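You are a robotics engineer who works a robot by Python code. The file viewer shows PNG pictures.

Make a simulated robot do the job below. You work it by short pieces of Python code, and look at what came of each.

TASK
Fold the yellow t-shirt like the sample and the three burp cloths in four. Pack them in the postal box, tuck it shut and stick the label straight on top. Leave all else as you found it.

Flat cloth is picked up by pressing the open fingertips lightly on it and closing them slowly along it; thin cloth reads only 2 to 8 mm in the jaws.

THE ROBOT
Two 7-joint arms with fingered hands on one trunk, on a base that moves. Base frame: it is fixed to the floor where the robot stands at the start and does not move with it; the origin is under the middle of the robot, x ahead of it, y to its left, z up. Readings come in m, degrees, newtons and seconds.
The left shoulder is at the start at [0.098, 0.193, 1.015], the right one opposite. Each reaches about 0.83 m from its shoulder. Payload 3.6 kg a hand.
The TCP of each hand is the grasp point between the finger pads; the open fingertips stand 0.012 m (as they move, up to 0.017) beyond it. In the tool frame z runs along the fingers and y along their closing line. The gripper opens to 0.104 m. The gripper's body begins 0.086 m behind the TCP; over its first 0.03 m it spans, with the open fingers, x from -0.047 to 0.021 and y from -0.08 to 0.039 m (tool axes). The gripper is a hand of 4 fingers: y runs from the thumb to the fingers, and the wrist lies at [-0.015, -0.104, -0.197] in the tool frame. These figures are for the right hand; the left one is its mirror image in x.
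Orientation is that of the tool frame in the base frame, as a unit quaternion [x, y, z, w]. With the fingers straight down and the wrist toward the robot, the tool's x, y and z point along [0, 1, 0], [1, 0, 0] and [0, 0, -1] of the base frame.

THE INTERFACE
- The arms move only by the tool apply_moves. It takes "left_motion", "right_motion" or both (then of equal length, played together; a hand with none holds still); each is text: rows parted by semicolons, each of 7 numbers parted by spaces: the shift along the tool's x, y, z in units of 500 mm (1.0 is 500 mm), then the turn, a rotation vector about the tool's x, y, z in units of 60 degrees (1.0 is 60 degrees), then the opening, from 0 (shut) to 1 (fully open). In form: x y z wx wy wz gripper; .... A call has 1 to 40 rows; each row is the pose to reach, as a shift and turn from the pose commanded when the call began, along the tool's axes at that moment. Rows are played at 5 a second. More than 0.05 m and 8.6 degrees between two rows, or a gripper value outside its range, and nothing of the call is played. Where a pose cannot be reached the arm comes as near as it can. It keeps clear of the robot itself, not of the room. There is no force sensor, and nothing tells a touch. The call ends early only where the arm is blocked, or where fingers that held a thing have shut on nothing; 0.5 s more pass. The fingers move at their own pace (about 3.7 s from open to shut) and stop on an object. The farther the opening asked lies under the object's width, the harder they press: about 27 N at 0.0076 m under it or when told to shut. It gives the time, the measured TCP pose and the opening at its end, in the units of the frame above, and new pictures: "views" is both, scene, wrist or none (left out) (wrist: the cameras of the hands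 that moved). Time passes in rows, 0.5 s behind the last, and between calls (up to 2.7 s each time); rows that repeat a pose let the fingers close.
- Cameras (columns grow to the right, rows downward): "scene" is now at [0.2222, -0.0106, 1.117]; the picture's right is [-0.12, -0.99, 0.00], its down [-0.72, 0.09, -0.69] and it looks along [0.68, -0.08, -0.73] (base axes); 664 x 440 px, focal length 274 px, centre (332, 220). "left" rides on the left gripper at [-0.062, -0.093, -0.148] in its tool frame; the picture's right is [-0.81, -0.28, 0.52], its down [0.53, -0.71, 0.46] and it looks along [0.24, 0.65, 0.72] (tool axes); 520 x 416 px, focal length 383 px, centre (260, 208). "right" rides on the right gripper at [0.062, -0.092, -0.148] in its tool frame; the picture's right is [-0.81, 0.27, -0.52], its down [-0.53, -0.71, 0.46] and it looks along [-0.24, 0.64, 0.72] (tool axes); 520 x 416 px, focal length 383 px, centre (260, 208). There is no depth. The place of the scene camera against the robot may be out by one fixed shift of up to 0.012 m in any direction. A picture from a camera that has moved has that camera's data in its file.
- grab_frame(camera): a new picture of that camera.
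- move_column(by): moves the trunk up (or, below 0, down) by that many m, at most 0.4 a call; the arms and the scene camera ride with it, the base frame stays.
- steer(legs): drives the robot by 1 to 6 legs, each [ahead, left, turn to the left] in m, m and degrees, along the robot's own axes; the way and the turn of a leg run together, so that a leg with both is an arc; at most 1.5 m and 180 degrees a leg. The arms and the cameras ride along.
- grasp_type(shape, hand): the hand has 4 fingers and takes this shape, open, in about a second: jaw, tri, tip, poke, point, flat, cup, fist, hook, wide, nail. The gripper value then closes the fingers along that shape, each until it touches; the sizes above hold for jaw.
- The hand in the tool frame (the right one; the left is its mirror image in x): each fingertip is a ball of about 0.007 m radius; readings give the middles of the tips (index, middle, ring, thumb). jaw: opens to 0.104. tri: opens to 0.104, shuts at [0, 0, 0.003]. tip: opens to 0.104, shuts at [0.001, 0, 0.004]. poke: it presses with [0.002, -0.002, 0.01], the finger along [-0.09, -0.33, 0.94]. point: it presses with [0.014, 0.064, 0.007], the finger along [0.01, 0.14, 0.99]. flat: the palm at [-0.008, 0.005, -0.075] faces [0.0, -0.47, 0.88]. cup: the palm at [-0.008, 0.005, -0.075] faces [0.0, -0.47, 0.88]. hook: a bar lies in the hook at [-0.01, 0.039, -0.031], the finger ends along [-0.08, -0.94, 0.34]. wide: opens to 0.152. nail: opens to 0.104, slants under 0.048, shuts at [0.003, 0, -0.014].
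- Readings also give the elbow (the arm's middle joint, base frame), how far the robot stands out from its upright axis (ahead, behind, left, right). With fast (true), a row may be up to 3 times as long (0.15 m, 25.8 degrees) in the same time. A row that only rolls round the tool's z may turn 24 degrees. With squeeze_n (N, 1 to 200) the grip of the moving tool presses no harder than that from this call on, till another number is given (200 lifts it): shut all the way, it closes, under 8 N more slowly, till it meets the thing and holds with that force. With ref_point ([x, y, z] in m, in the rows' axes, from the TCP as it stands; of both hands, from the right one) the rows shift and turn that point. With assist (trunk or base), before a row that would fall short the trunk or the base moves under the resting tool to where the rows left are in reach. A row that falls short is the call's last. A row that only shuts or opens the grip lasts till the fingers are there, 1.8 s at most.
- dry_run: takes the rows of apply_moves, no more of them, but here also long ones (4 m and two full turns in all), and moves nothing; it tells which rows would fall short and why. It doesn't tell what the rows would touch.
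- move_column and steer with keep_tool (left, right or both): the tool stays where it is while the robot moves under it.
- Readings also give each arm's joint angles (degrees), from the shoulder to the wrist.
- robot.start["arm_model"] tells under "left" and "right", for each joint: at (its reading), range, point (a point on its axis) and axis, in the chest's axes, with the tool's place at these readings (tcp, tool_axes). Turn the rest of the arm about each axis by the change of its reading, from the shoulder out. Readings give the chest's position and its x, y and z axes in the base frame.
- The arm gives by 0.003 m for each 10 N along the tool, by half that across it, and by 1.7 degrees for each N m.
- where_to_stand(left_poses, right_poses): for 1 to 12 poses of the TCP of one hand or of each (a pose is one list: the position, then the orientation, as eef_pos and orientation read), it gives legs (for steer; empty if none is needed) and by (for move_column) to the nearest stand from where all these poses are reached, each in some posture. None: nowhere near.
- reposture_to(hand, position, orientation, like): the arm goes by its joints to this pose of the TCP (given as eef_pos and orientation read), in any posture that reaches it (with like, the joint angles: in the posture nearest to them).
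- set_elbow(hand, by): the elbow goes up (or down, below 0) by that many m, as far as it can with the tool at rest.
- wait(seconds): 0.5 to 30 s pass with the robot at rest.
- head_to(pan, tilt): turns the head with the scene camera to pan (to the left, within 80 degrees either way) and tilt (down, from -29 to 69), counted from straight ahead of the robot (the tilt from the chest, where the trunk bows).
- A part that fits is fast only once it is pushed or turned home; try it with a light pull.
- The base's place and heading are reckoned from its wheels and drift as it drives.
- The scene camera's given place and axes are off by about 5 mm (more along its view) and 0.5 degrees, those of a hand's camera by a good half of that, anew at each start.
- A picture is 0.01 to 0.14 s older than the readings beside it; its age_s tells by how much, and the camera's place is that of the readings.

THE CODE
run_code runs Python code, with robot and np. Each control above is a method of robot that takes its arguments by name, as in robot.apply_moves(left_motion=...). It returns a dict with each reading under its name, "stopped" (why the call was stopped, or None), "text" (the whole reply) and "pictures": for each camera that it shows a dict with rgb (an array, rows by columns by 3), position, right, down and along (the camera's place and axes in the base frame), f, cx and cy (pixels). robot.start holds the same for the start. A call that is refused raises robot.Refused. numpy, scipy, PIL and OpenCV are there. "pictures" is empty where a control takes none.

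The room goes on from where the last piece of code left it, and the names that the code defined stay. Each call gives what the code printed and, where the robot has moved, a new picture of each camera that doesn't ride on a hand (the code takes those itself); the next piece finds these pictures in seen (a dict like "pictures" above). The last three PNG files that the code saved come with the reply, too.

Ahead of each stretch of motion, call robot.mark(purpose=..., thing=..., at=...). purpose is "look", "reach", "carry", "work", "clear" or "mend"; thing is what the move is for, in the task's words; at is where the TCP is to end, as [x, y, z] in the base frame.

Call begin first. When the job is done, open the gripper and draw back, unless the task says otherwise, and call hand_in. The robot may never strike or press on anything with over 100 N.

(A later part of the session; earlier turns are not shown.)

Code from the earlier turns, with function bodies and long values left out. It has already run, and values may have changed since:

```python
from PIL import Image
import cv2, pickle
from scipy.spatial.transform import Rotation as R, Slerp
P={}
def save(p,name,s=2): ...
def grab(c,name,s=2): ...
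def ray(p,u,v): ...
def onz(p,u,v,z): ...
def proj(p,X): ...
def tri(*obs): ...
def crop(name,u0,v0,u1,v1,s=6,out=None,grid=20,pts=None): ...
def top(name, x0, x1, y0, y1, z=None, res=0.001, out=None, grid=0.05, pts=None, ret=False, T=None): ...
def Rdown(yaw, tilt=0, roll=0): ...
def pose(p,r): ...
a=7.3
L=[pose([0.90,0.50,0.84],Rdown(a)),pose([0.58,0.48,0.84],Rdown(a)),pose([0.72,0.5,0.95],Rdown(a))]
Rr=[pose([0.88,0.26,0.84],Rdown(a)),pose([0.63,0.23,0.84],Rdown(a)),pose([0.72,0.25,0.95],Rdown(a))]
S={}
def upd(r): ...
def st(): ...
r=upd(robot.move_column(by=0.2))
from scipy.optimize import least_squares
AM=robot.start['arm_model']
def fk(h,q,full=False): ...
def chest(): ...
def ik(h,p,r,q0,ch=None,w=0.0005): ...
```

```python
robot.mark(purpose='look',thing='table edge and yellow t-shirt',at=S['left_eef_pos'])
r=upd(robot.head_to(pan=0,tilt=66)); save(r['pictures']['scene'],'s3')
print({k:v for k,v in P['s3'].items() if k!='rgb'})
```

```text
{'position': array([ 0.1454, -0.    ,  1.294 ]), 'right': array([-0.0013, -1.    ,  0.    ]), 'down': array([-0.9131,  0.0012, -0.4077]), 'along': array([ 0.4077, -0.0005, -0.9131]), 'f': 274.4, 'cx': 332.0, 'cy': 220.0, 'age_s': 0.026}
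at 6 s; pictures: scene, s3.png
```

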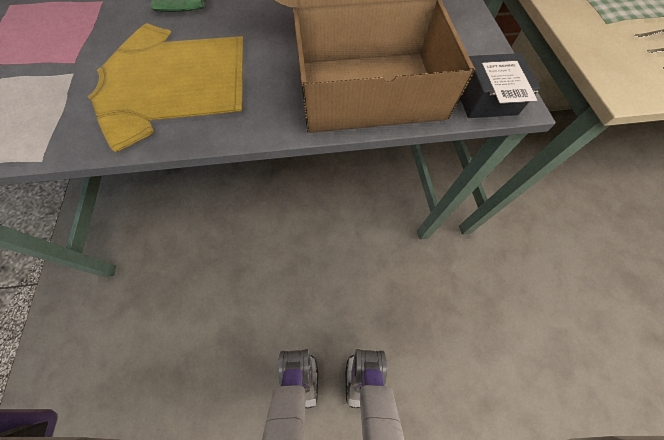

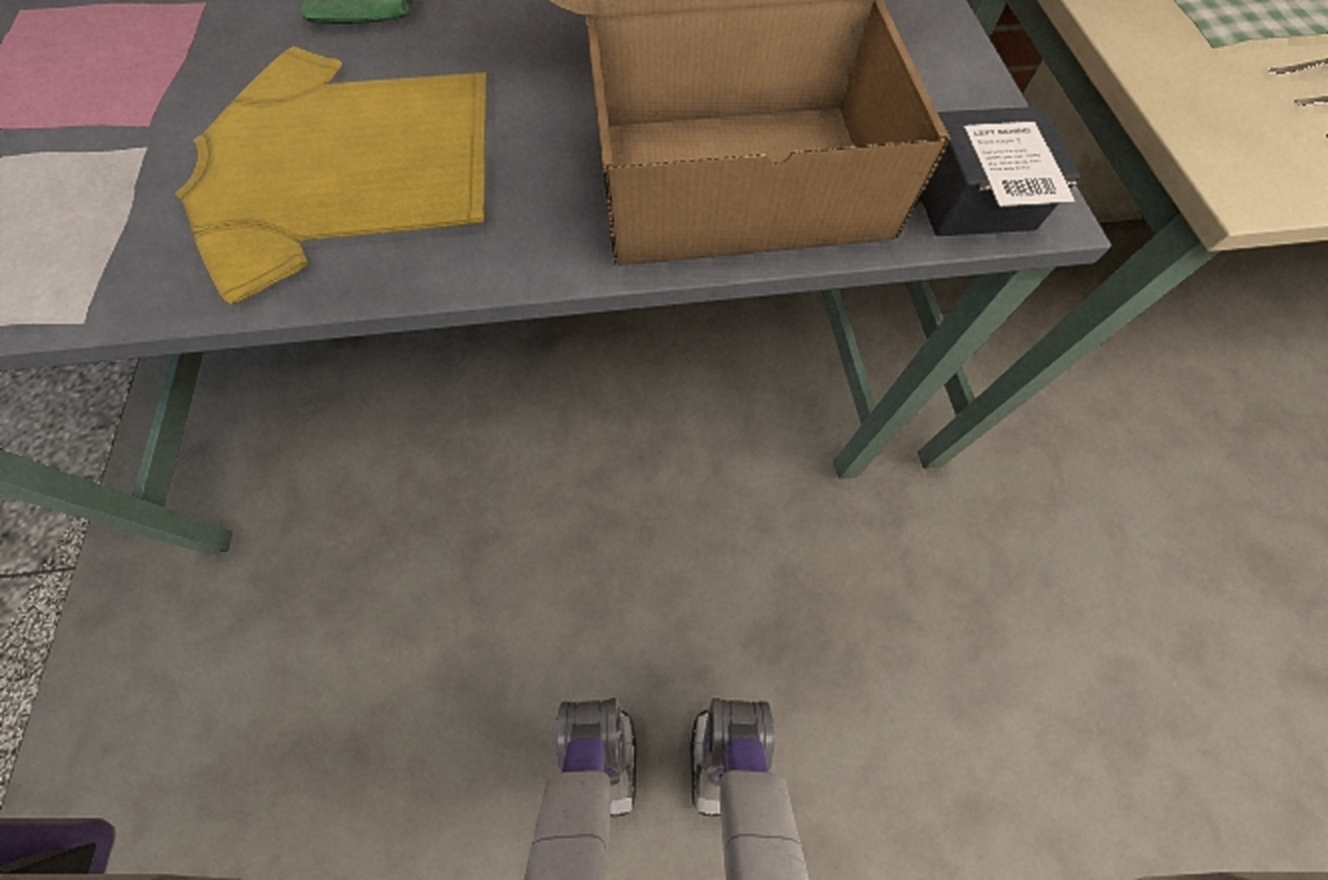

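```python
print('lid TL',tri(('s2',571.5,142.5),('left2',248.5,23.5)))
print('flap tip',tri(('s2',495,151),('left2',198.5,121.5),('left0',119,45)))
print('hinge L',tri(('s2',513,234),('left2',322,145),('left0',251,44)))
print('hinge R',tri(('right2',225,119),('right0',311,2),('scene0',407,49.5)))
print('FL bottom',tri(('s3',307.5,132.3),('left0',400.5,225),('left2',436,288)))
print('FR bottom',tri(('s3',449,119.5),('right0',211.5,220),('right2',146.5,286.5)))
print('hem corner',tri(('s3',242.5,111),('left0',255.5,255.5),('left2',322.5,302.5),('s2',419.5,283)))
TA=7.3
U=np.array([np.cos(np.radians(TA)),np.sin(np.radians(TA)),0]);V=np.array([-U[1],U[0],0]);Z=np.array([0,0,1.])
c0,C0=chest()
# reach map, robot frame
for h,sg in(('left',1),('right',-1)):
  for yaw,tilt in((0,0),(0,20),(-sg*45,0),(-sg*90,0),(sg*30,0)):
    print(h,yaw,tilt)
    for y in (0.25,0.12,0.0,-0.1):
        s=''
        for x in np.arange(0.2,0.81,0.05):
            q,e=ik(h,[x,sg*y,0.84],Rdown(yaw,tilt),S[h+'_joint angles'])
            s+='#' if e<0.002 else '.'
        print('  ',y,s)
  break
```

```text
lid TL (array([0.7856, 0.0687, 1.1644]), [0.0, 0.0])
flap tip (array([0.8847, 0.2092, 1.0427]), [0.0403, 0.0056, 0.0397])
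hinge L (array([0.7874, 0.0807, 0.9452]), [0.0057, 0.0034, 0.0025])
hinge R (array([ 0.8169, -0.2308,  0.9498]), [0.0007, 0.0036, 0.0029])
FL bottom (array([0.5639, 0.0535, 0.8249]), [0.0009, 0.0011, 0.0009])
FR bottom (array([ 0.6011, -0.2619,  0.8247]), [0.0007, 0.0008, 0.0006])
hem corner (array([0.6233, 0.2048, 0.8273]), [0.0029, 0.0022, 0.0001, 0.0033])
left 0 0
   0.25 ...########..
   0.12 ...########..
   0.0 ###########..
   -0.1 ##########...
left 0 20
   0.25 ...#########.
   0.12 ...#########.
   0.0 ############.
   -0.1 ###########..
left -45 0
   0.25 .#########...
   0.12 ...########..
   0.0 ..########...
   -0.1 ##########...
left -90 0
   0.25 #########....
   0.12 .########....
   0.0 #########....
   -0.1 ########.....
left 30 0
   0.25 ...########..
   0.12 ..#########..
   0.0 ..########...
   -0.1 .########....
at 6 s; pictures: none, as the robot has not moved
```

```python
def T(X): X=np.asarray(X,float); return np.stack([X@U,X@V,X[...,2]],-1)
def B(u,v,z): return u*U+v*V+z*Z
print('tip',T(tri(('s2',495,151),('left2',198.5,121.5))[0]),tri(('s2',495,151),('left2',198.5,121.5))[1])
print('corner2',T(tri(('s2',478.5,184),('left0',119,45))[0]),tri(('s2',478.5,184),('left0',119,45))[1])
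print('TL',T(tri(('s2',571.5,142.5),('left2',248.5,23.5))[0]))
for X in ([0.5639,0.0535,0.825],[0.6011,-0.2619,0.825],[0.7874,0.0807,0.945],[0.8169,-0.2308,0.95]): print(T(X))
crop('s2',460,80,664,260,5)
crop('left2',180,0,360,180,5)
```

```text
tip [0.7556 0.0769 1.1348] [0.0003, 0.0003]
corner2 [0.8316 0.0898 1.0247] [0.0005, 0.0005]
TL [ 0.7879 -0.0316  1.1644]
[ 0.5661 -0.0186  0.825 ]
[ 0.5629 -0.3362  0.825 ]
[ 0.7913 -0.02    0.945 ]
[ 0.781  -0.3327  0.95  ]
at 6 s; pictures: s2_c.png, left2_c.png
```

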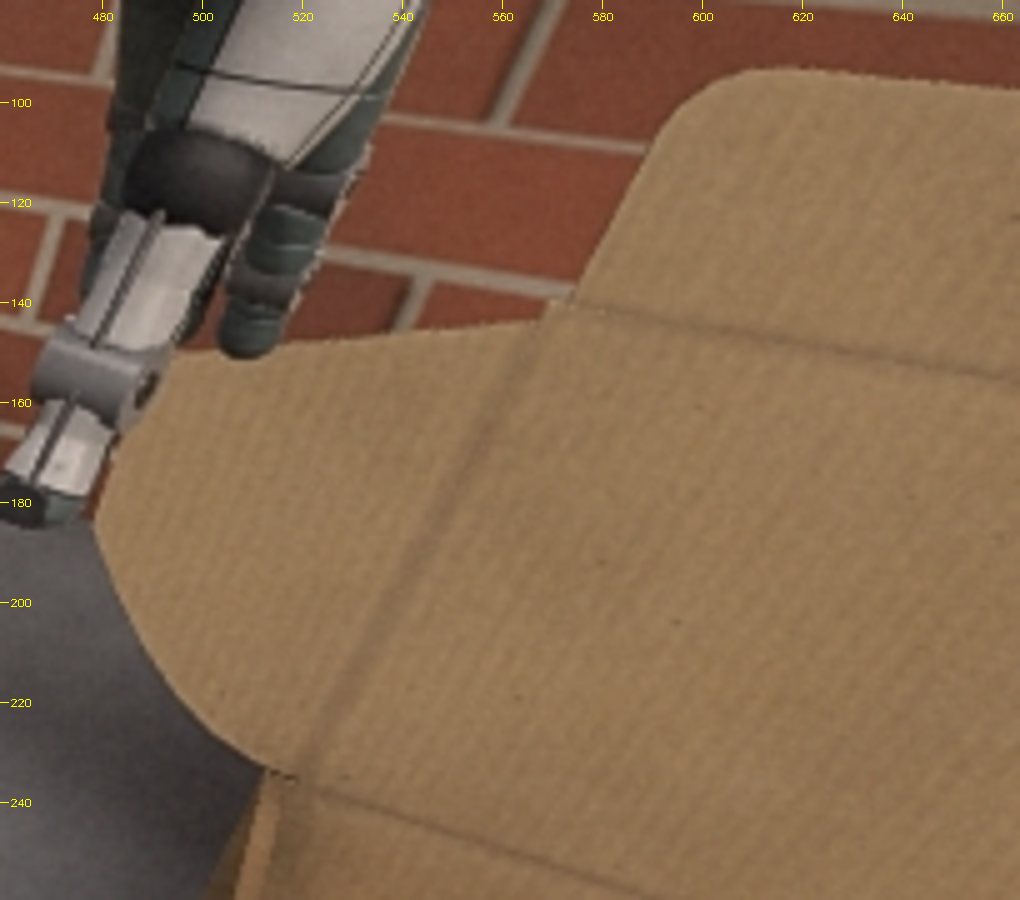

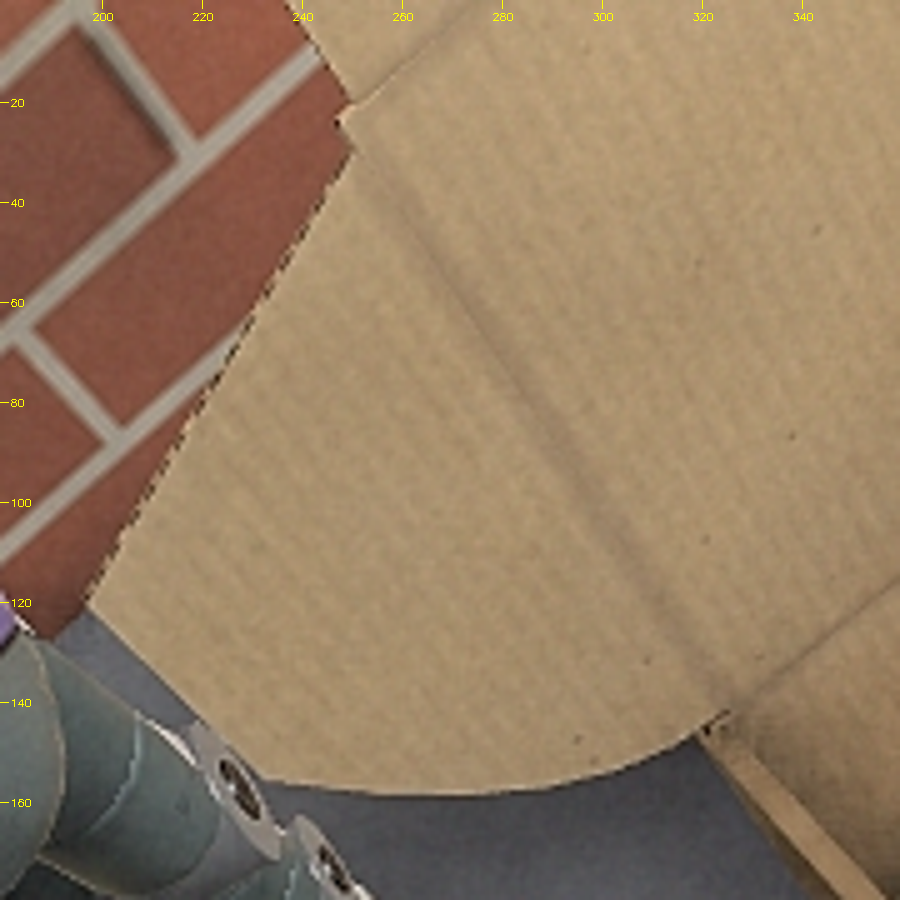

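```python
def drive(u,v,head=TA,keep=None):
    x,y,h=S['robot x, y, heading']; d=B(u,v,0)[:2]-np.array([x,y]); dth=head-h
    a=np.radians(h+dth/2); k=1/np.sinc(np.radians(dth)/2/np.pi)
    leg=[float(k*(d[0]*np.cos(a)+d[1]*np.sin(a))),float(k*(-d[0]*np.sin(a)+d[1]*np.cos(a))),float(dth)]
    r=upd(robot.steer(legs=[leg],keep_tool=keep) if keep else robot.steer(legs=[leg]))
    x,y,h=S['robot x, y, heading']; print('base',T([x,y,0])[:2],h,r['stopped'])
    return r
robot.mark(purpose='reach',thing='yellow t-shirt',at=list(B(0.67,0.557,1.217)))
r=drive(0.20,0.43); save(r['pictures']['scene'],'s4'); st()
```

```text
base [0.1985 0.4326] 7.4 None
clock 10.4
stopped None
left_eef_pos [0.5891, 0.6404, 1.2174]
left_orientation [0.661, 0.75, -0.002, 0.002]
left_width 0.1036
left_joint angles [117.4, 39.2, -52.1, 115.6, 71.9, -113.2, 64.1]
left_elbow [0.405, 0.863, 1.244]
right_eef_pos [0.6549, 0.2512, 1.1605]
right_orientation [0.661, 0.75, 0.0, 0.001]
right_width 0.1036
right_joint angles [99.2, 61.9, -41.6, 117.1, -109.7, 99.7, -136.4]
right_elbow [0.419, 0.028, 1.191]
robot x, y, heading [0.1419, 0.4543, 7.4]
chest position [0.1809, 0.4601, 1.22]
trunk travel left (down, up) [-0.442, 0.094]
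stands out [0.56, 0.26, 0.45, 0.54]
at 10 s; pictures: scene, s4.png
```

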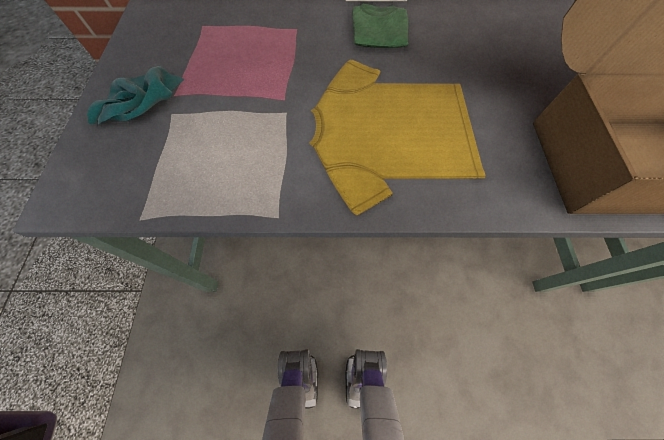

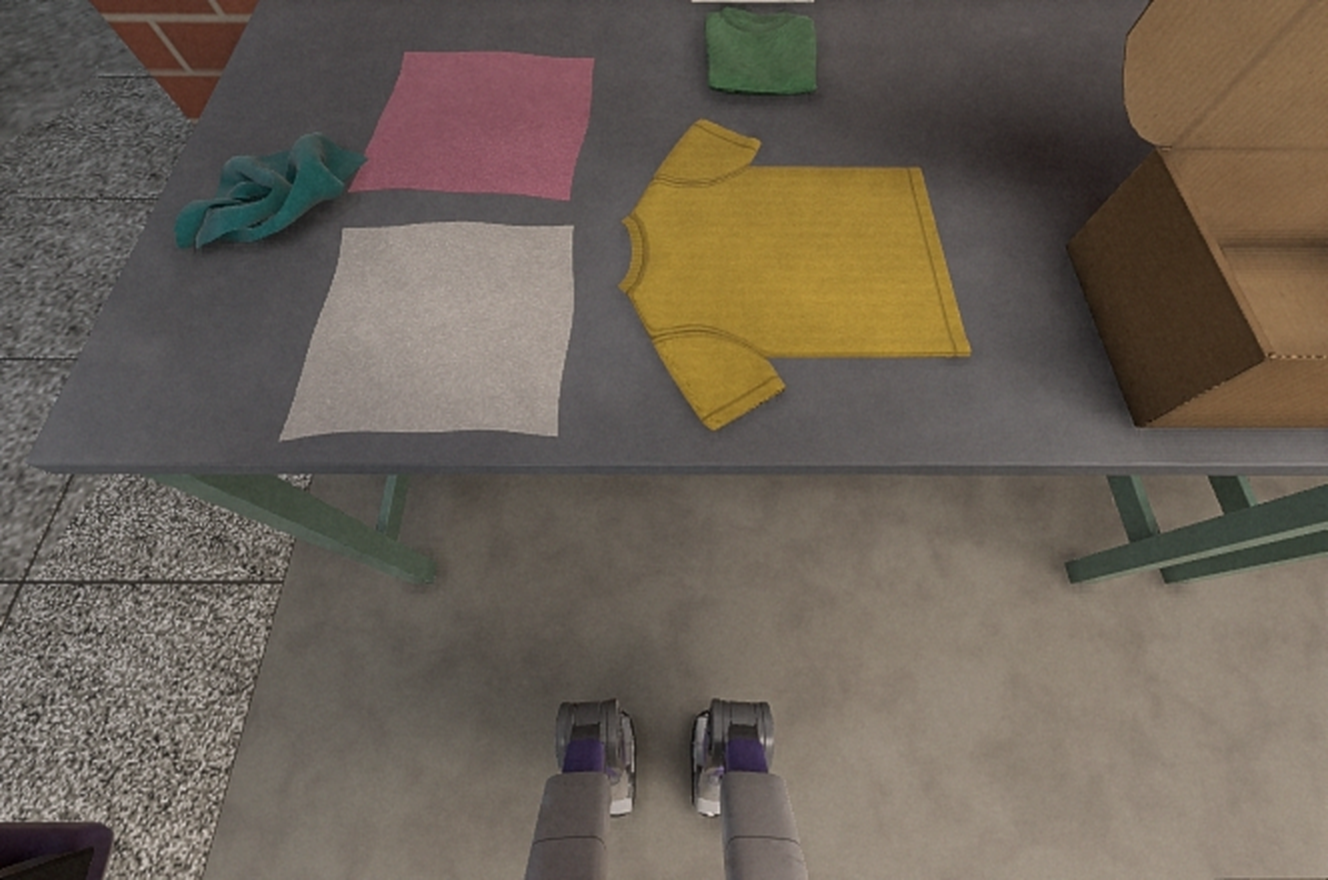

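```python
ZT=0.826
def topuv(name,u0,u1,v0,v1,z=None,res=0.001,out=None,grid=0.05,pts=None,ret=False,gain=1.0):
    z=ZT if z is None else z
    us=np.arange(u1,u0,-res); vs=np.arange(v1,v0,-res)
    A,Bv=np.meshgrid(us,vs,indexing='ij')
    Q=A[...,None]*U+Bv[...,None]*V+z*Z
    uv=proj(name,Q).astype(np.float32)
    p=P[name]; beh=((Q-p['position'])@p['along'])<0.01
    a=cv2.remap(np.ascontiguousarray(p['rgb']),uv[...,0]-0.5,uv[...,1]-0.5,cv2.INTER_CUBIC); a[beh]=0
    a=np.clip(a*gain,0,255).astype(np.uint8)
    if ret: return a,us,vs
    if grid:
        b=a.copy()
        for x in np.arange(np.ceil(u0/grid)*grid,u1,grid):
            r=int(round((u1-x)/res)); cv2.line(b,(0,r),(a.shape[1],r),(0,255,255),1)
        for y in np.arange(np.ceil(v0/grid)*grid,v1,grid):
            c=int(round((v1-y)/res)); cv2.line(b,(c,0),(c,a.shape[0]),(0,255,255),1)
        a=cv2.addWeighted(a,0.8,b,0.2,0)
        for x in np.arange(np.ceil(u0/grid)*grid,u1,grid):
            r=int(round((u1-x)/res)); cv2.putText(a,f'{x:.2f}',(2,r-2),0,0.4,(255,255,0),1)
        for y in np.arange(np.ceil(v0/grid)*grid,v1,grid):
            c=int(round((v1-y)/res)); cv2.putText(a,f'{y:.2f}',(c+2,12),0,0.4,(255,255,0),1)
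    if pts is not None:
        for q in pts: cv2.circle(a,(int(round((v1-q[1])/res)),int(round((u1-q[0])/res))),3,(255,0,0),-1)
    Image.fromarray(a).save(out or f'{name}_t.png')
grab('left','left4',0);grab('right','right4',2)
topuv('s4',0.48,1.30,-0.05,1.10,gain=1.3)
robot.mark(purpose='look',thing='sheet on the wall',at=S['left_eef_pos'])
r=upd(robot.head_to(pan=0,tilt=10)); save(r['pictures']['scene'],'s5')
```

```text
at 12 s; pictures: scene, right4.png, s4_t.png, s5.png
```

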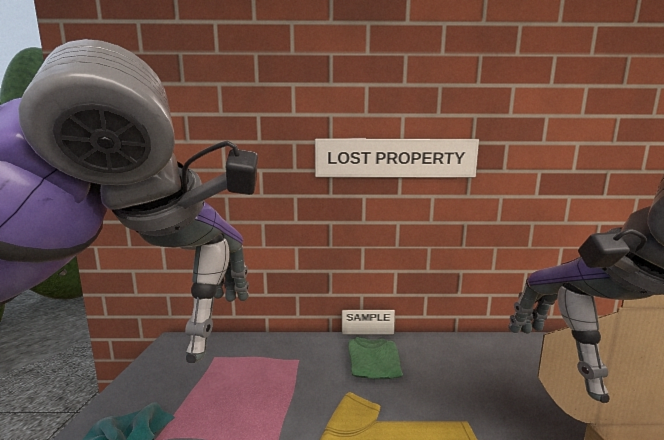

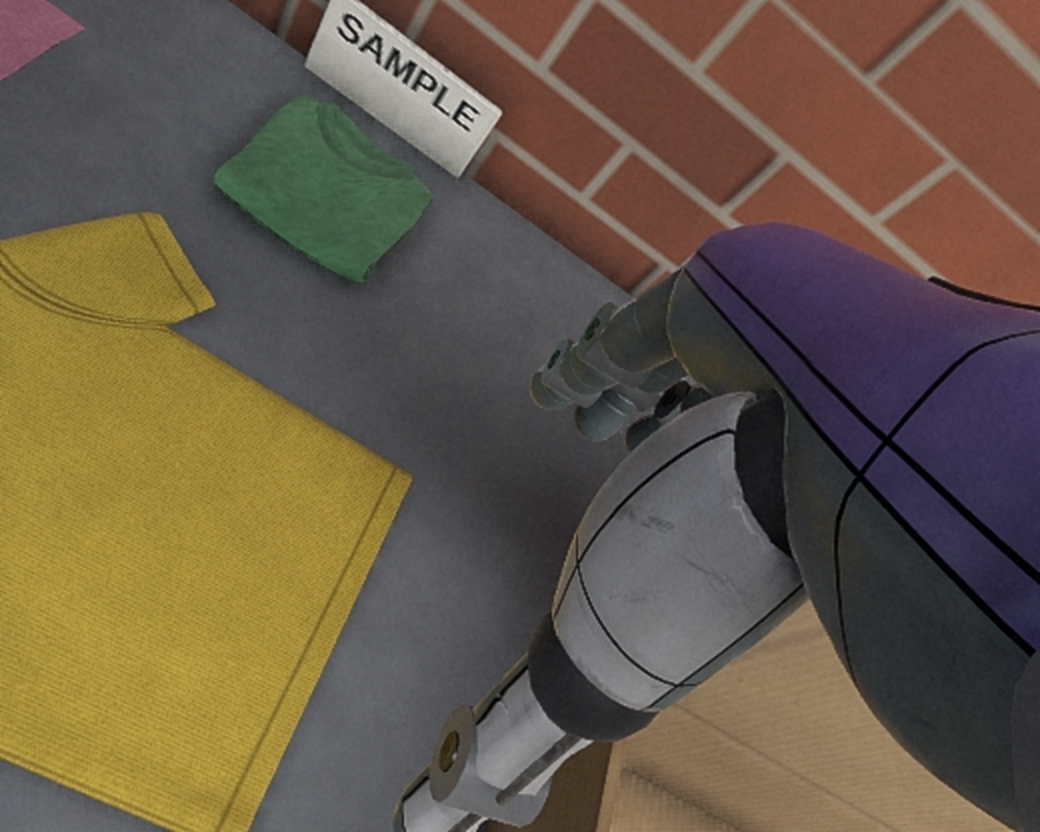

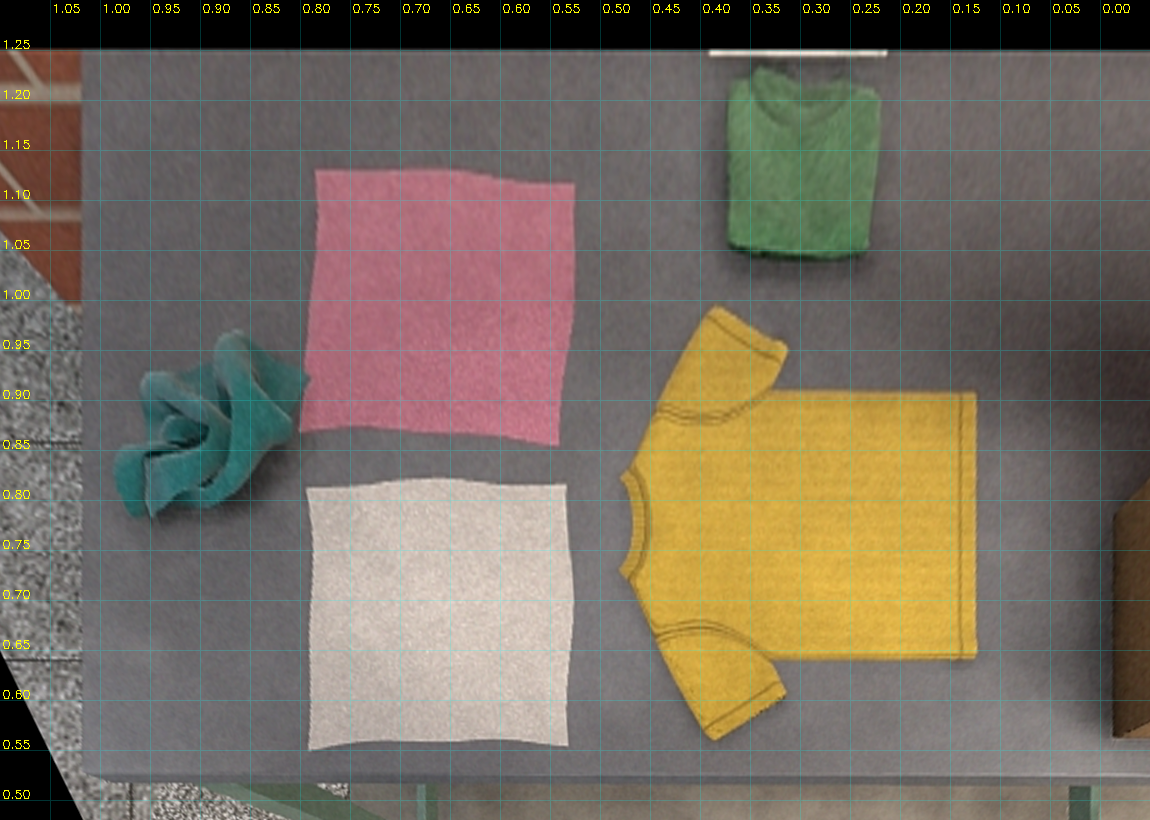

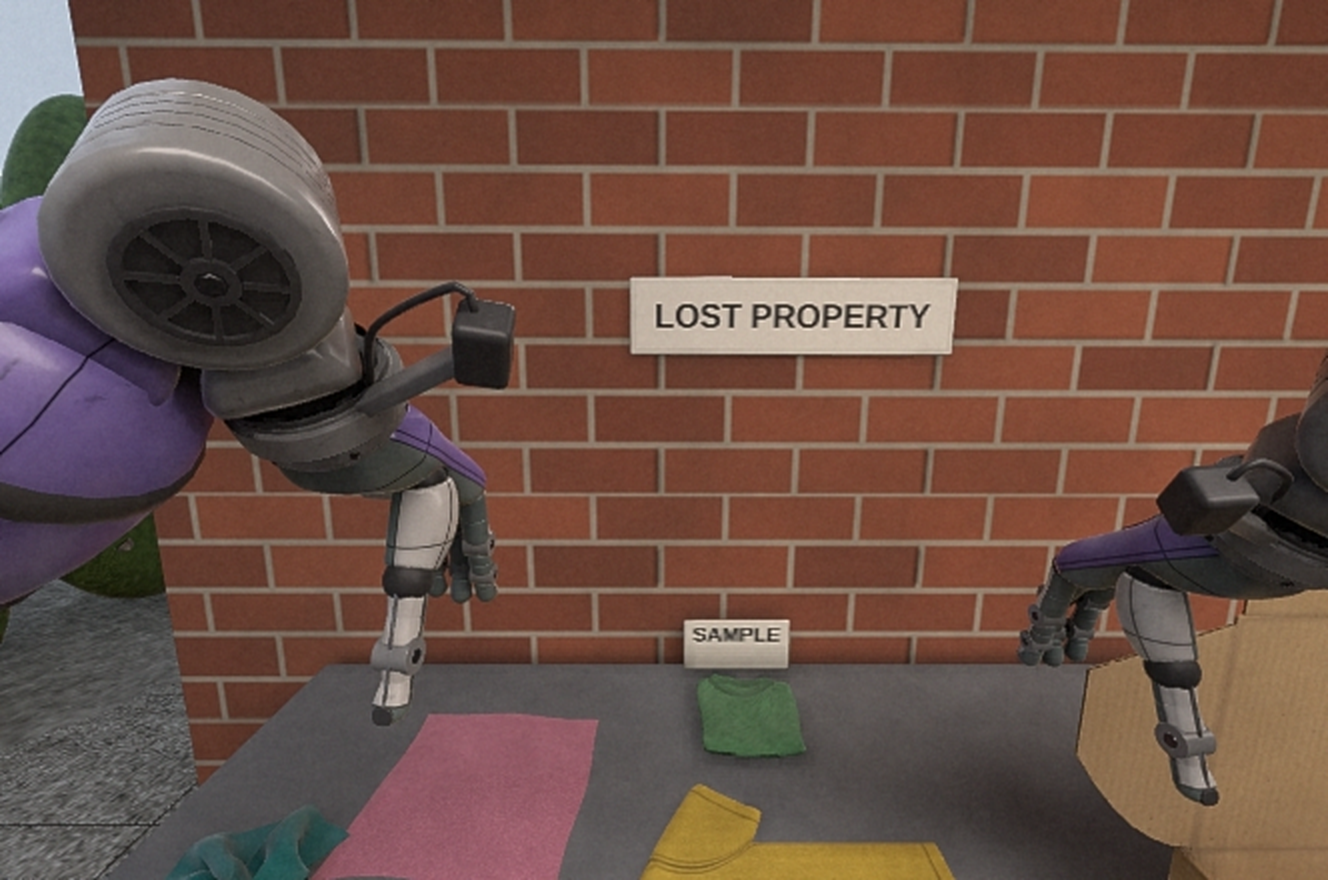

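```python
robot.mark(purpose='look',thing='yellow t-shirt',at=S['left_eef_pos'])
r=upd(robot.head_to(pan=0,tilt=62)); save(r['pictures']['scene'],'s6',1)
crop('right4',95,35,235,155,8)
topuv('right4',1.0,1.26,0.17,0.43,z=0.842,res=0.0004,grid=0.02,gain=1.4)
topuv('s6',0.5,1.26,0.05,0.55,z=0.829,res=0.0007,grid=0.05,gain=1.3)
```

```text
at 14 s; pictures: scene, right4_c.png, right4_t.png, s6_t.png
```

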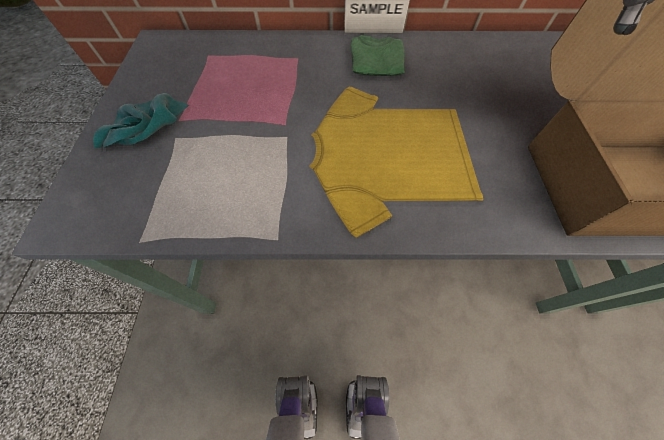

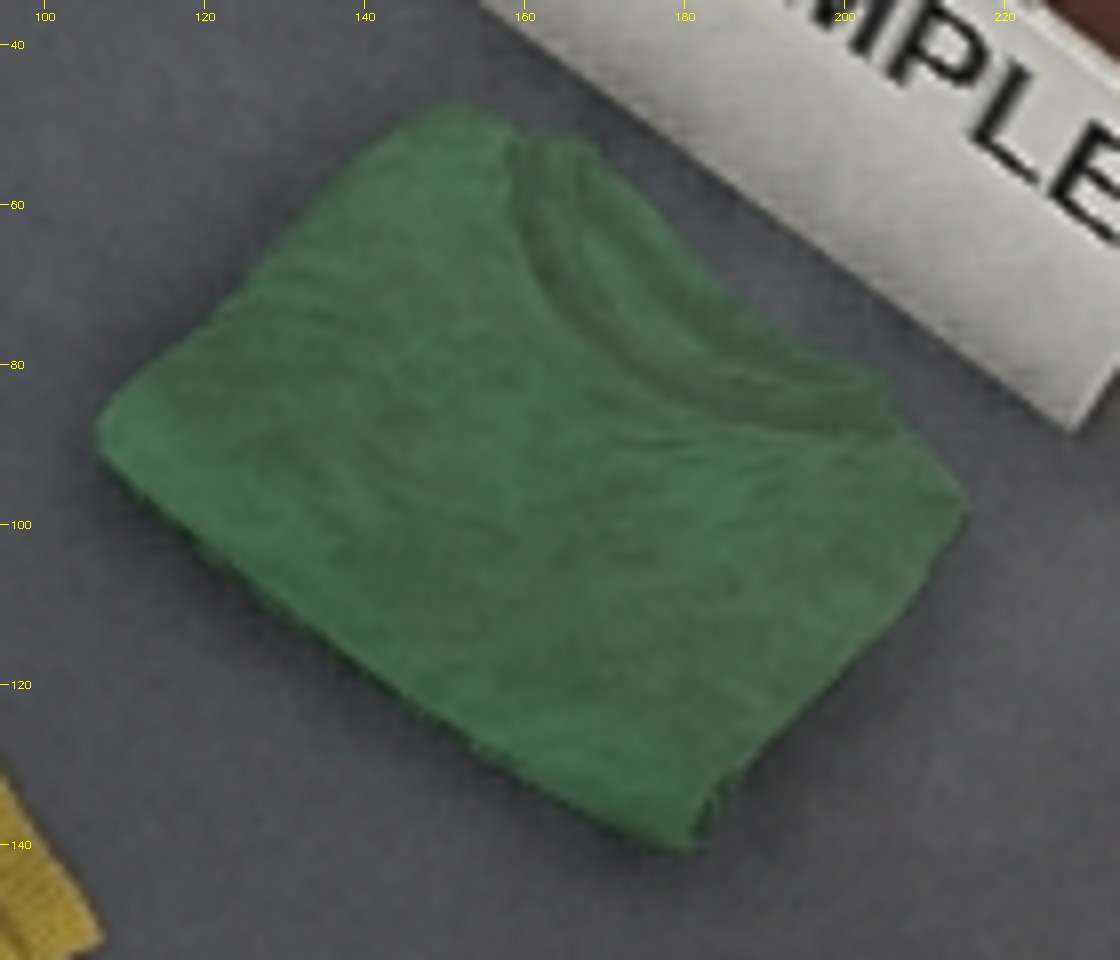

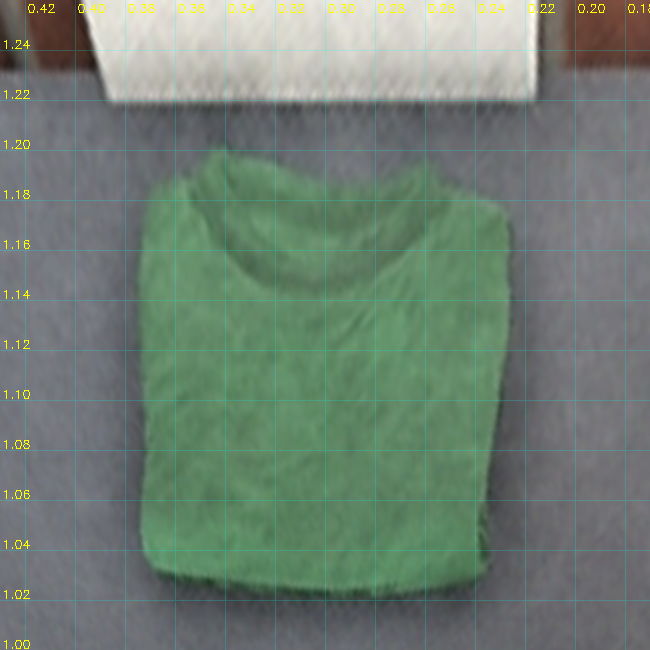

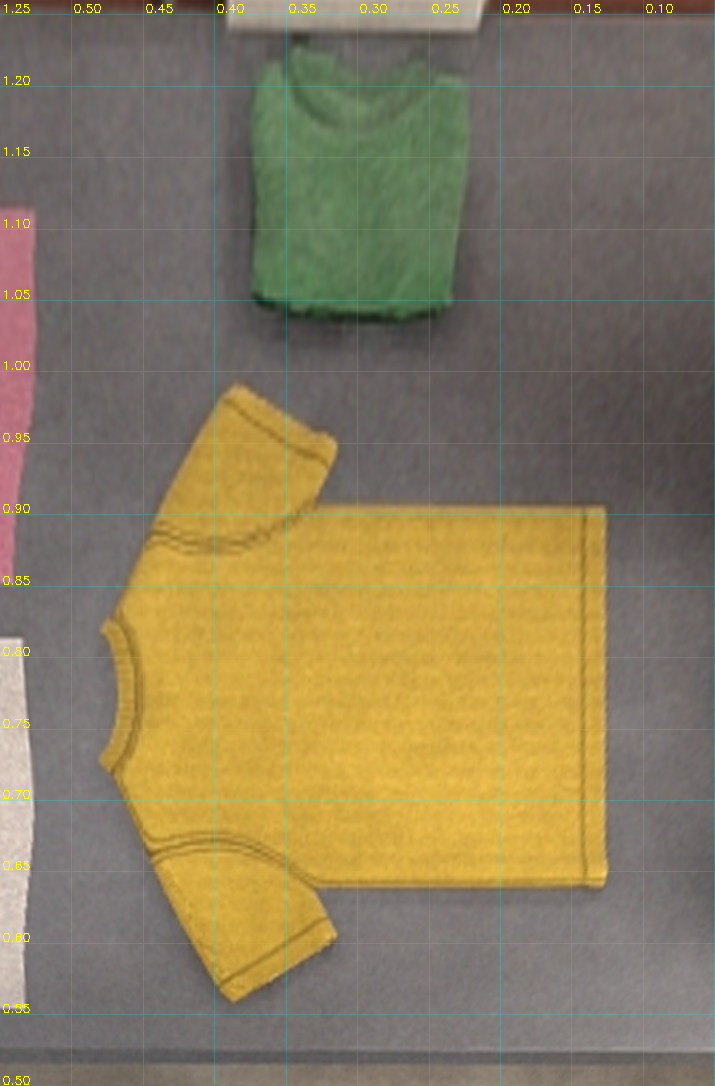

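```python
from scipy.interpolate import PchipInterpolator
CMD={}
def sync(hs=('left','right')):
    for h in hs:
        CMD[h]=[np.array(S[h+'_eef_pos'],float),R.from_quat(S[h+'_orientation']),CMD[h][2] if h in CMD else 1.0]
sync()
def RT(yaw=0,tilt=0,roll=0): return Rdown(TA+yaw,tilt,roll)
def W(u,v,z,yaw=0,tilt=0,roll=0,g=None): return (B(u,v,z),RT(yaw,tilt,roll),None if g is None else g/0.104)
def plan(L=None,Rr=None,n=None,v=0.035,w=6.5,start=None,linear=False):
    hs={h:list(x) for h,x in(('left',L),('right',Rr)) if x}
    start=start or CMD
    K=len(next(iter(hs.values()))); full={}
    for h,x in hs.items():
        f=[tuple(start[h])]
        for wp in x:
            if wp is None: wp=f[-1]
            f.append(tuple(f[-1][i] if wp[i] is None else wp[i] for i in range(3)))
        full[h]=f
    if n is None: n=[None]*K
    n=list(n)
    for k in range(K):
        if n[k] is None:
            n[k]=int(max(1,*[np.ceil(max(np.linalg.norm(f[k+1][0]-f[k][0])/v,np.degrees((f[k+1][1]*f[k][1].inv()).magnitude())/w)) for f in full.values()]))
    t=np.r_[0,np.cumsum(n)]; ts=np.arange(1,t[-1]+1); out={}
    for h,f in full.items():
        Pp=np.array([T(a[0]) for a in f])
        pos=np.stack([np.interp(ts,t,Pp[:,i]) for i in range(3)],-1) if linear else PchipInterpolator(t,Pp)(ts)
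        rot=Slerp(t,R.concatenate([a[1] for a in f]))(ts); g=np.interp(ts,t,[a[2] for a in f])
        out[h]=[(B(*pos[i]),rot[i],float(np.clip(g[i],0,1))) for i in range(len(ts))]
    return out
def rows(h,seq):
    p0,r0,_=CMD[h]; ri=r0.inv()
    return '; '.join(' '.join(f'{x:.5f}' for x in np.r_[ri.apply(p-p0)/0.5,np.degrees((ri*r).as_rotvec())/60,g]) for p,r,g in seq)
def dry(pl):
    for h,s in pl.items():
        k=max(1,int(np.ceil(len(s)/40))); s2=s[::-1][::k][::-1]
        r=robot.dry_run(**{h+'_motion':rows(h,s2)}); print(h,len(s),r['text'])
def err():
    for h in('left','right'):
        p=np.array(S[h+'_eef_pos']); r=R.from_quat(S[h+'_orientation'])
        print(h,'at',T(p),'off mm',np.round(1000*T(p-CMD[h][0]),1),'deg',round(float(np.degrees((r*CMD[h][1].inv()).magnitude())),2),'w',S[h+'_width'],S[h+'_shape'],'q',S[h+'_joint angles'])
def play(pl,quiet=False,**kw):
    N=len(next(iter(pl.values())))
    for i in range(0,N,40):
        r=upd(robot.apply_moves(**{h+'_motion':rows(h,s[i:i+40]) for h,s in pl.items()},**kw))
        if r['stopped']:
            print('STOPPED',r['stopped']); print(r['text'][:600])
            for h,s in pl.items(): CMD[h][2]=s[i:i+40][-1][2]
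            sync(list(pl)); break
        for h,s in pl.items(): CMD[h]=list(s[i:i+40][-1])
    extra=[l for l in r['text'].split('\n') if not any(l.startswith(k) for k in('clock','left_','right_','trunk travel','robot x','stands out','chest','head pan'))]
    if extra and not r['stopped']: print(extra)
    if not quiet: print('rows',N,'clock',S['clock']); err()
    return r
def tips(h):
    p=np.array(S[h+'_eef_pos']); r=R.from_quat(S[h+'_orientation'])
    return T(p+r.apply(np.array(S[h+'_fingertips'])))
def mark(purpose,thing,u,v,z): robot.mark(purpose=purpose,thing=thing,at=[float(x) for x in B(u,v,z)])
pl=plan([W(0.61,0.44,1.0,g=0.036),W(0.588,0.380,0.87)],[W(0.67,0.16,1.0,g=0.036),W(0.666,0.158,0.87)],n=[10,5])
dry(pl)
pl2=plan([W(0.61,0.44,1.0,g=0.036),W(0.588,0.380,0.84),W(0.70,0.385,0.95),W(0.835,0.385,0.85)],[W(0.67,0.16,1.0,g=0.036),W(0.666,0.158,0.84),W(0.70,0.158,0.87),W(0.75,0.158,0.85)])
dry(pl2)
```

```text
left 15 every row is in reach
left fingertips at the last pose, as now bent (base frame): [[0.593, 0.453, 0.867], [0.592, 0.47, 0.866], [0.591, 0.487, 0.87], [0.477, 0.444, 0.868]]
right 15 every row is in reach
right fingertips at the last pose, as now bent (base frame): [[0.697, 0.255, 0.867], [0.701, 0.238, 0.866], [0.703, 0.221, 0.87], [0.582, 0.234, 0.868]]
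left 23 every row is in reach
left fingertips at the last pose, as now bent (base frame): [[0.838, 0.489, 0.847], [0.837, 0.506, 0.846], [0.835, 0.523, 0.85], [0.721, 0.48, 0.848]]
right 23 every row is in reach
right fingertips at the last pose, as now bent (base frame): [[0.781, 0.266, 0.847], [0.784, 0.249, 0.846], [0.786, 0.232, 0.85], [0.665, 0.245, 0.848]]
at 14 s; pictures: scene
```

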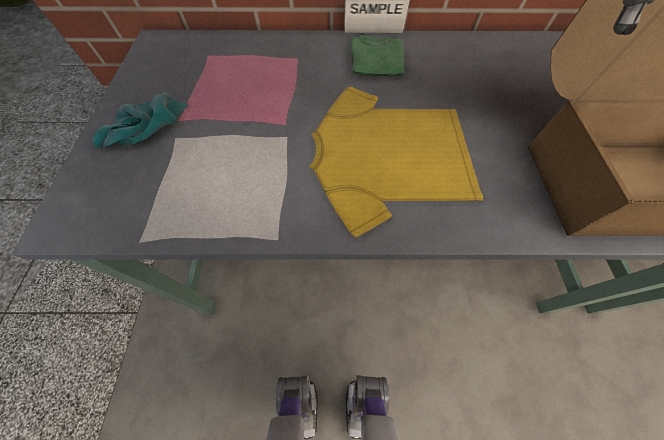

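```python
mark('reach','yellow t-shirt',0.588,0.380,0.865)
pl=plan([W(0.61,0.44,1.0,g=0.045),W(0.588,0.380,0.865,g=0.031)],[W(0.67,0.16,1.0,g=0.045),W(0.666,0.158,0.865,g=0.031)],n=[9,6])
play(pl)
for h in('left','right'): print(S[h+'_fingertips']); print(tips(h))
grab('left','l7');grab('right','r7');grab('scene','s7')
```

```text
["left joints allow a turn about the tool's z of: [80.0, -70.0]", "right joints allow a turn about the tool's z of: [320.0, -30.0]"]
rows 15 clock 17.1
left at [0.5881 0.3793 0.8649] off mm [ 0.1 -0.7 -0.1] deg 0.14 w 0.0303 jaw q [94.8, 14.4, -102.7, 118.7, 29.8, -95.8, 107.6]
right at [0.6661 0.1578 0.8647] off mm [ 0.1 -0.2 -0.3] deg 0.18 w 0.0298 jaw q [59.2, 69.2, -55.9, 119.4, -144.8, 58.8, -123.3]
[[-0.0055, 0.0219, 0.0039], [0.0108, 0.0221, 0.0032], [0.0271, 0.0248, 0.0003], [-0.0003, -0.0234, 0.0026]]
[[0.6099 0.3737 0.861 ]
 [0.6102 0.39   0.8617]
 [0.6129 0.4063 0.8645]
 [0.5647 0.379  0.8623]]
[[0.0064, 0.0223, 0.0037], [-0.0109, 0.0223, 0.0032], [-0.0274, 0.0233, 0.0005], [0.0, -0.0235, 0.0028]]
[[0.6884 0.1642 0.8611]
 [0.6883 0.1469 0.8616]
 [0.6893 0.1304 0.8643]
 [0.6426 0.1579 0.8618]]
at 17 s; pictures: scene, l7.png, r7.png, s7.png
```

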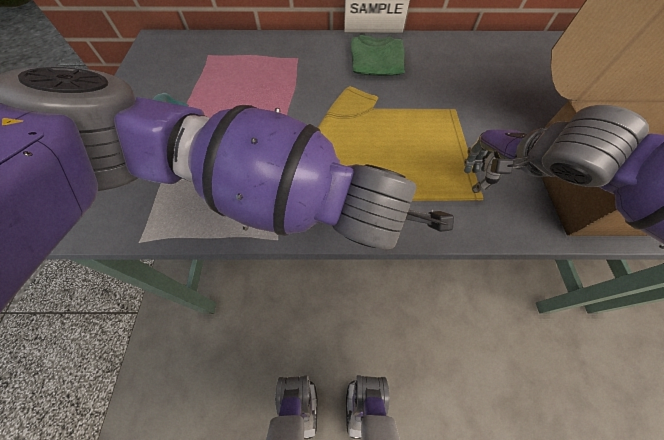

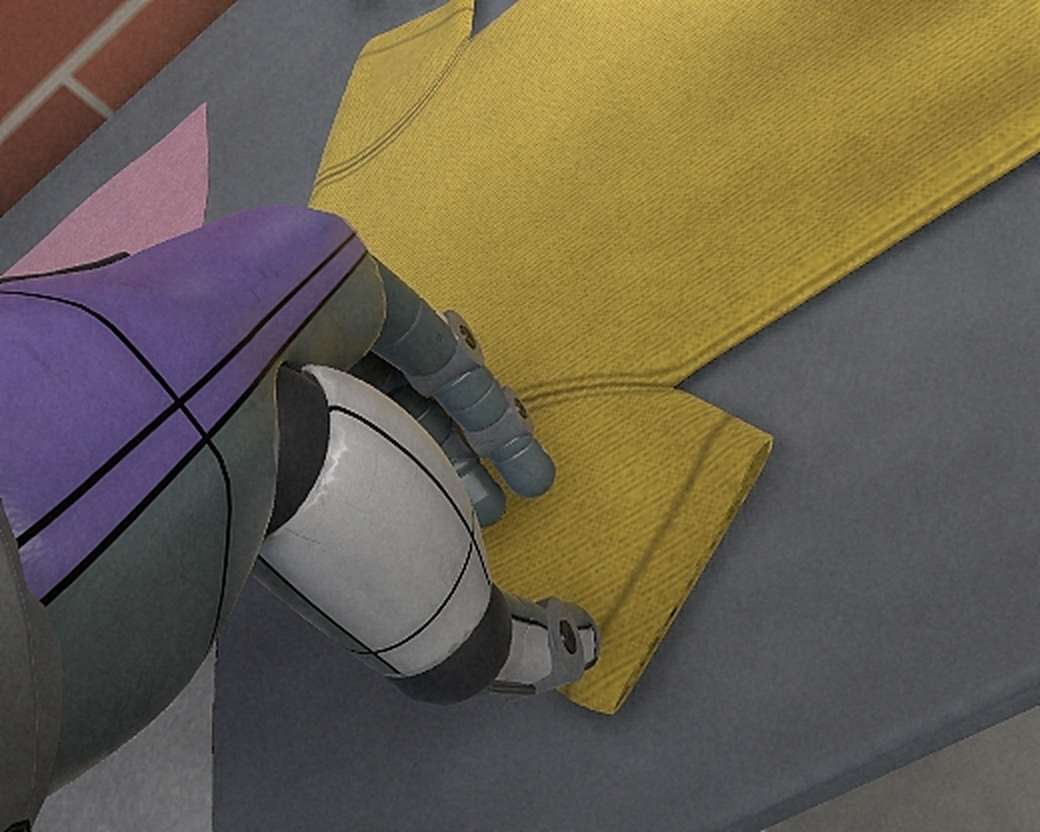

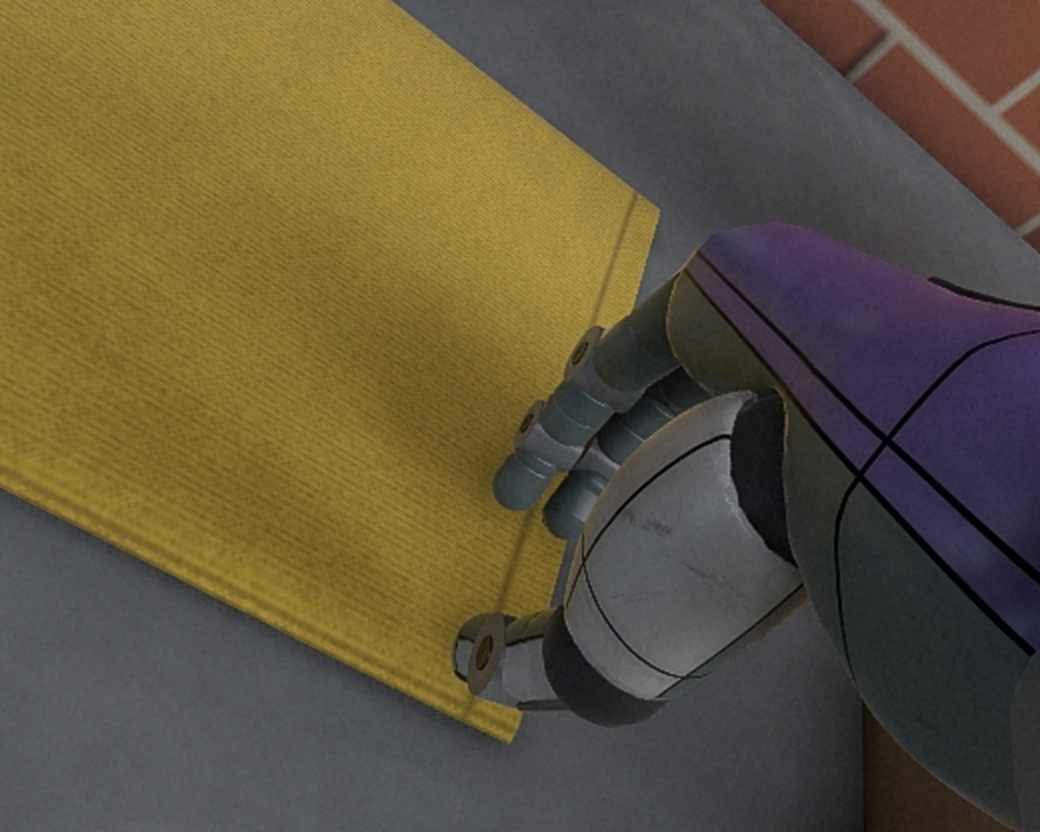

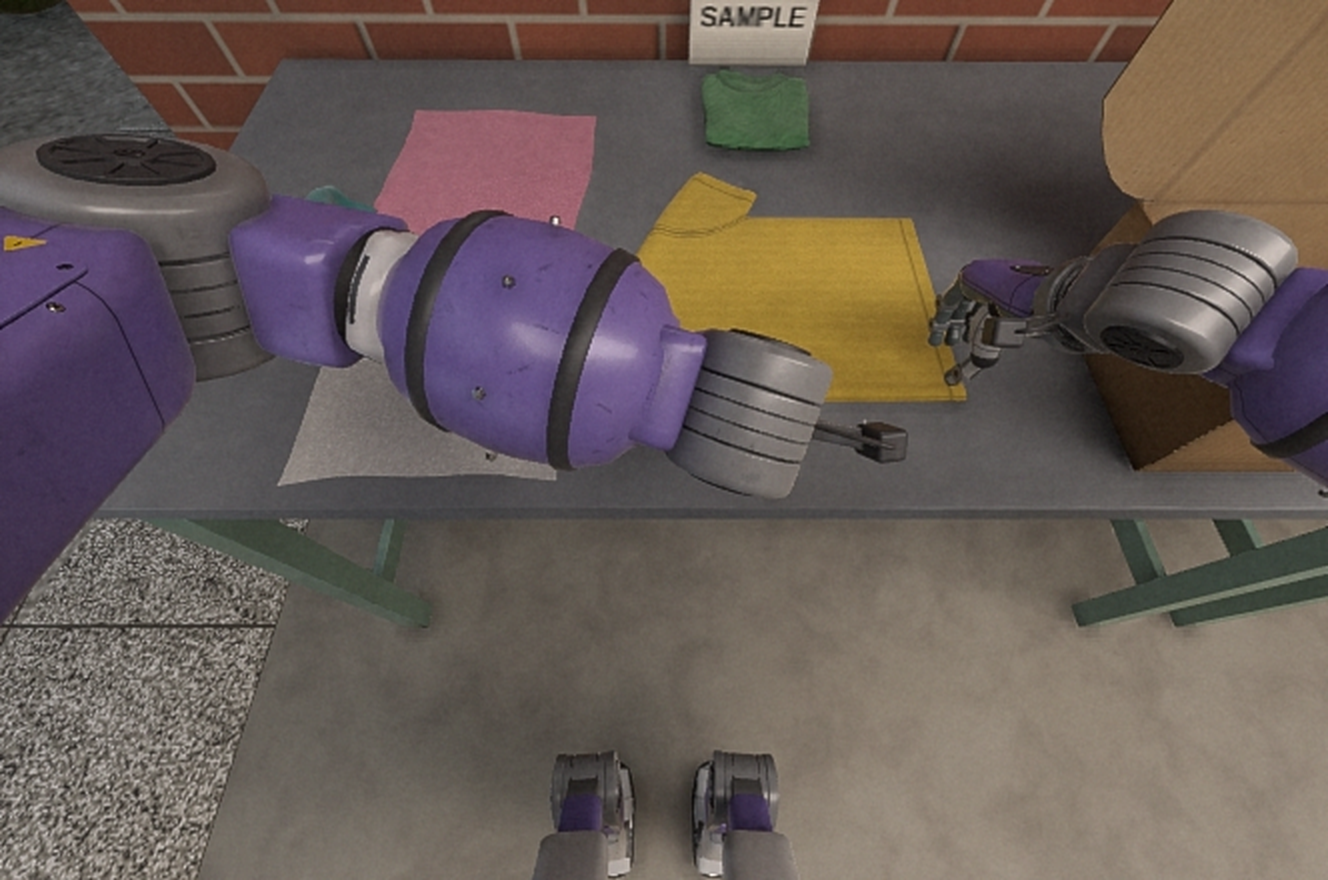

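```python
def t3(*o): X,e=tri(*o); return T(X),e
print('hem near',t3(('r7',255.5,372),('s7',483,200.5),('left0',255.5,255.5),('left2',322.5,302.5)))
print('hem near',t3(('r7',255.5,372),('s7',483,200.5)))
print('hem far',t3(('r7',330,105),('right4',206,239.5),('s7',456,109)))
print('sleeve tip',t3(('l7',306.5,357),('s6',356.5,237)))
print('sleeve low',t3(('l7',386.5,220),('s6',391.5,216)))
print('pink',t3(('l7',103,50.5),('s7',298,58),('right4',42.5,14)))
for z in(0.826,0.829): print(z,T(onz('r7',255.5,372,z)),T(onz('l7',306.5,357,z)),T(onz('l7',386.5,220,z)),T(onz('l7',339,194,z)))
```

```text
hem near (array([0.6436, 0.1246, 0.8241]), [0.0017, 0.0006, 0.0003, 0.002])
hem near (array([0.6405, 0.1271, 0.8279]), [0.0003, 0.0003])
hem far (array([0.9067, 0.1253, 0.8251]), [0.0019, 0.0006, 0.0023])
sleeve tip (array([0.56  , 0.3858, 0.8272]), [0.0009, 0.0009])
sleeve low (array([0.6052, 0.3154, 0.8264]), [0.001, 0.001])
pink (array([1.1181, 0.5273, 0.8218]), [0.0018, 0.0036, 0.0021])
0.826 [0.6411 0.1259 0.826 ] [0.5595 0.3859 0.826 ] [0.6042 0.3155 0.826 ] [0.6361 0.3301 0.826 ]
0.829 [0.64   0.1274 0.829 ] [0.5585 0.3849 0.829 ] [0.6025 0.3156 0.829 ] [0.6338 0.3299 0.829 ]
at 17 s; pictures: none, as the robot has not moved
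```

```python
ZT=0.825
mark('reach','yellow t-shirt',0.590,0.382,0.8355)
pl=plan([W(0.590,0.382,0.843),W(0.590,0.382,0.8355)],[W(0.668,0.156,0.843),W(0.668,0.156,0.8355)],n=[2,2])
play(pl)
for h in('left','right'): print(S[h+'_fingertips']); print(tips(h))
grab('left','l8');grab('right','r8')
```

```text
["left joints allow a turn about the tool's z of: [90.0, -80.0]", "right joints allow a turn about the tool's z of: [320.0, -30.0]"]
rows 4 clock 18.3
left at [0.5903 0.3816 0.8354] off mm [ 0.3 -0.4 -0.1] deg 0.18 w 0.0303 jaw q [92.7, 14.4, -105.8, 115.5, 26.4, -92.3, 108.4]
right at [0.6679 0.1562 0.8351] off mm [-0.1  0.2 -0.4] deg 0.14 w 0.0307 jaw q [56.6, 67.1, -57.2, 115.6, -148.5, 55.5, -122.6]
[[-0.0055, 0.0219, 0.0039], [0.0108, 0.0221, 0.0032], [0.0271, 0.0248, 0.0003], [-0.0003, -0.0234, 0.0026]]
[[0.6122 0.376  0.8315]
 [0.6124 0.3923 0.8322]
 [0.6151 0.4087 0.835 ]
 [0.5669 0.3813 0.8328]]
[[0.0064, 0.0223, 0.0037], [-0.0109, 0.0223, 0.0032], [-0.0274, 0.0233, 0.0005], [-0.0001, -0.0244, 0.0039]]
[[0.6902 0.1626 0.8314]
 [0.6902 0.1453 0.8319]
 [0.6911 0.1288 0.8347]
 [0.6435 0.1561 0.8312]]
at 18 s; pictures: scene, l8.png, r8.png
```

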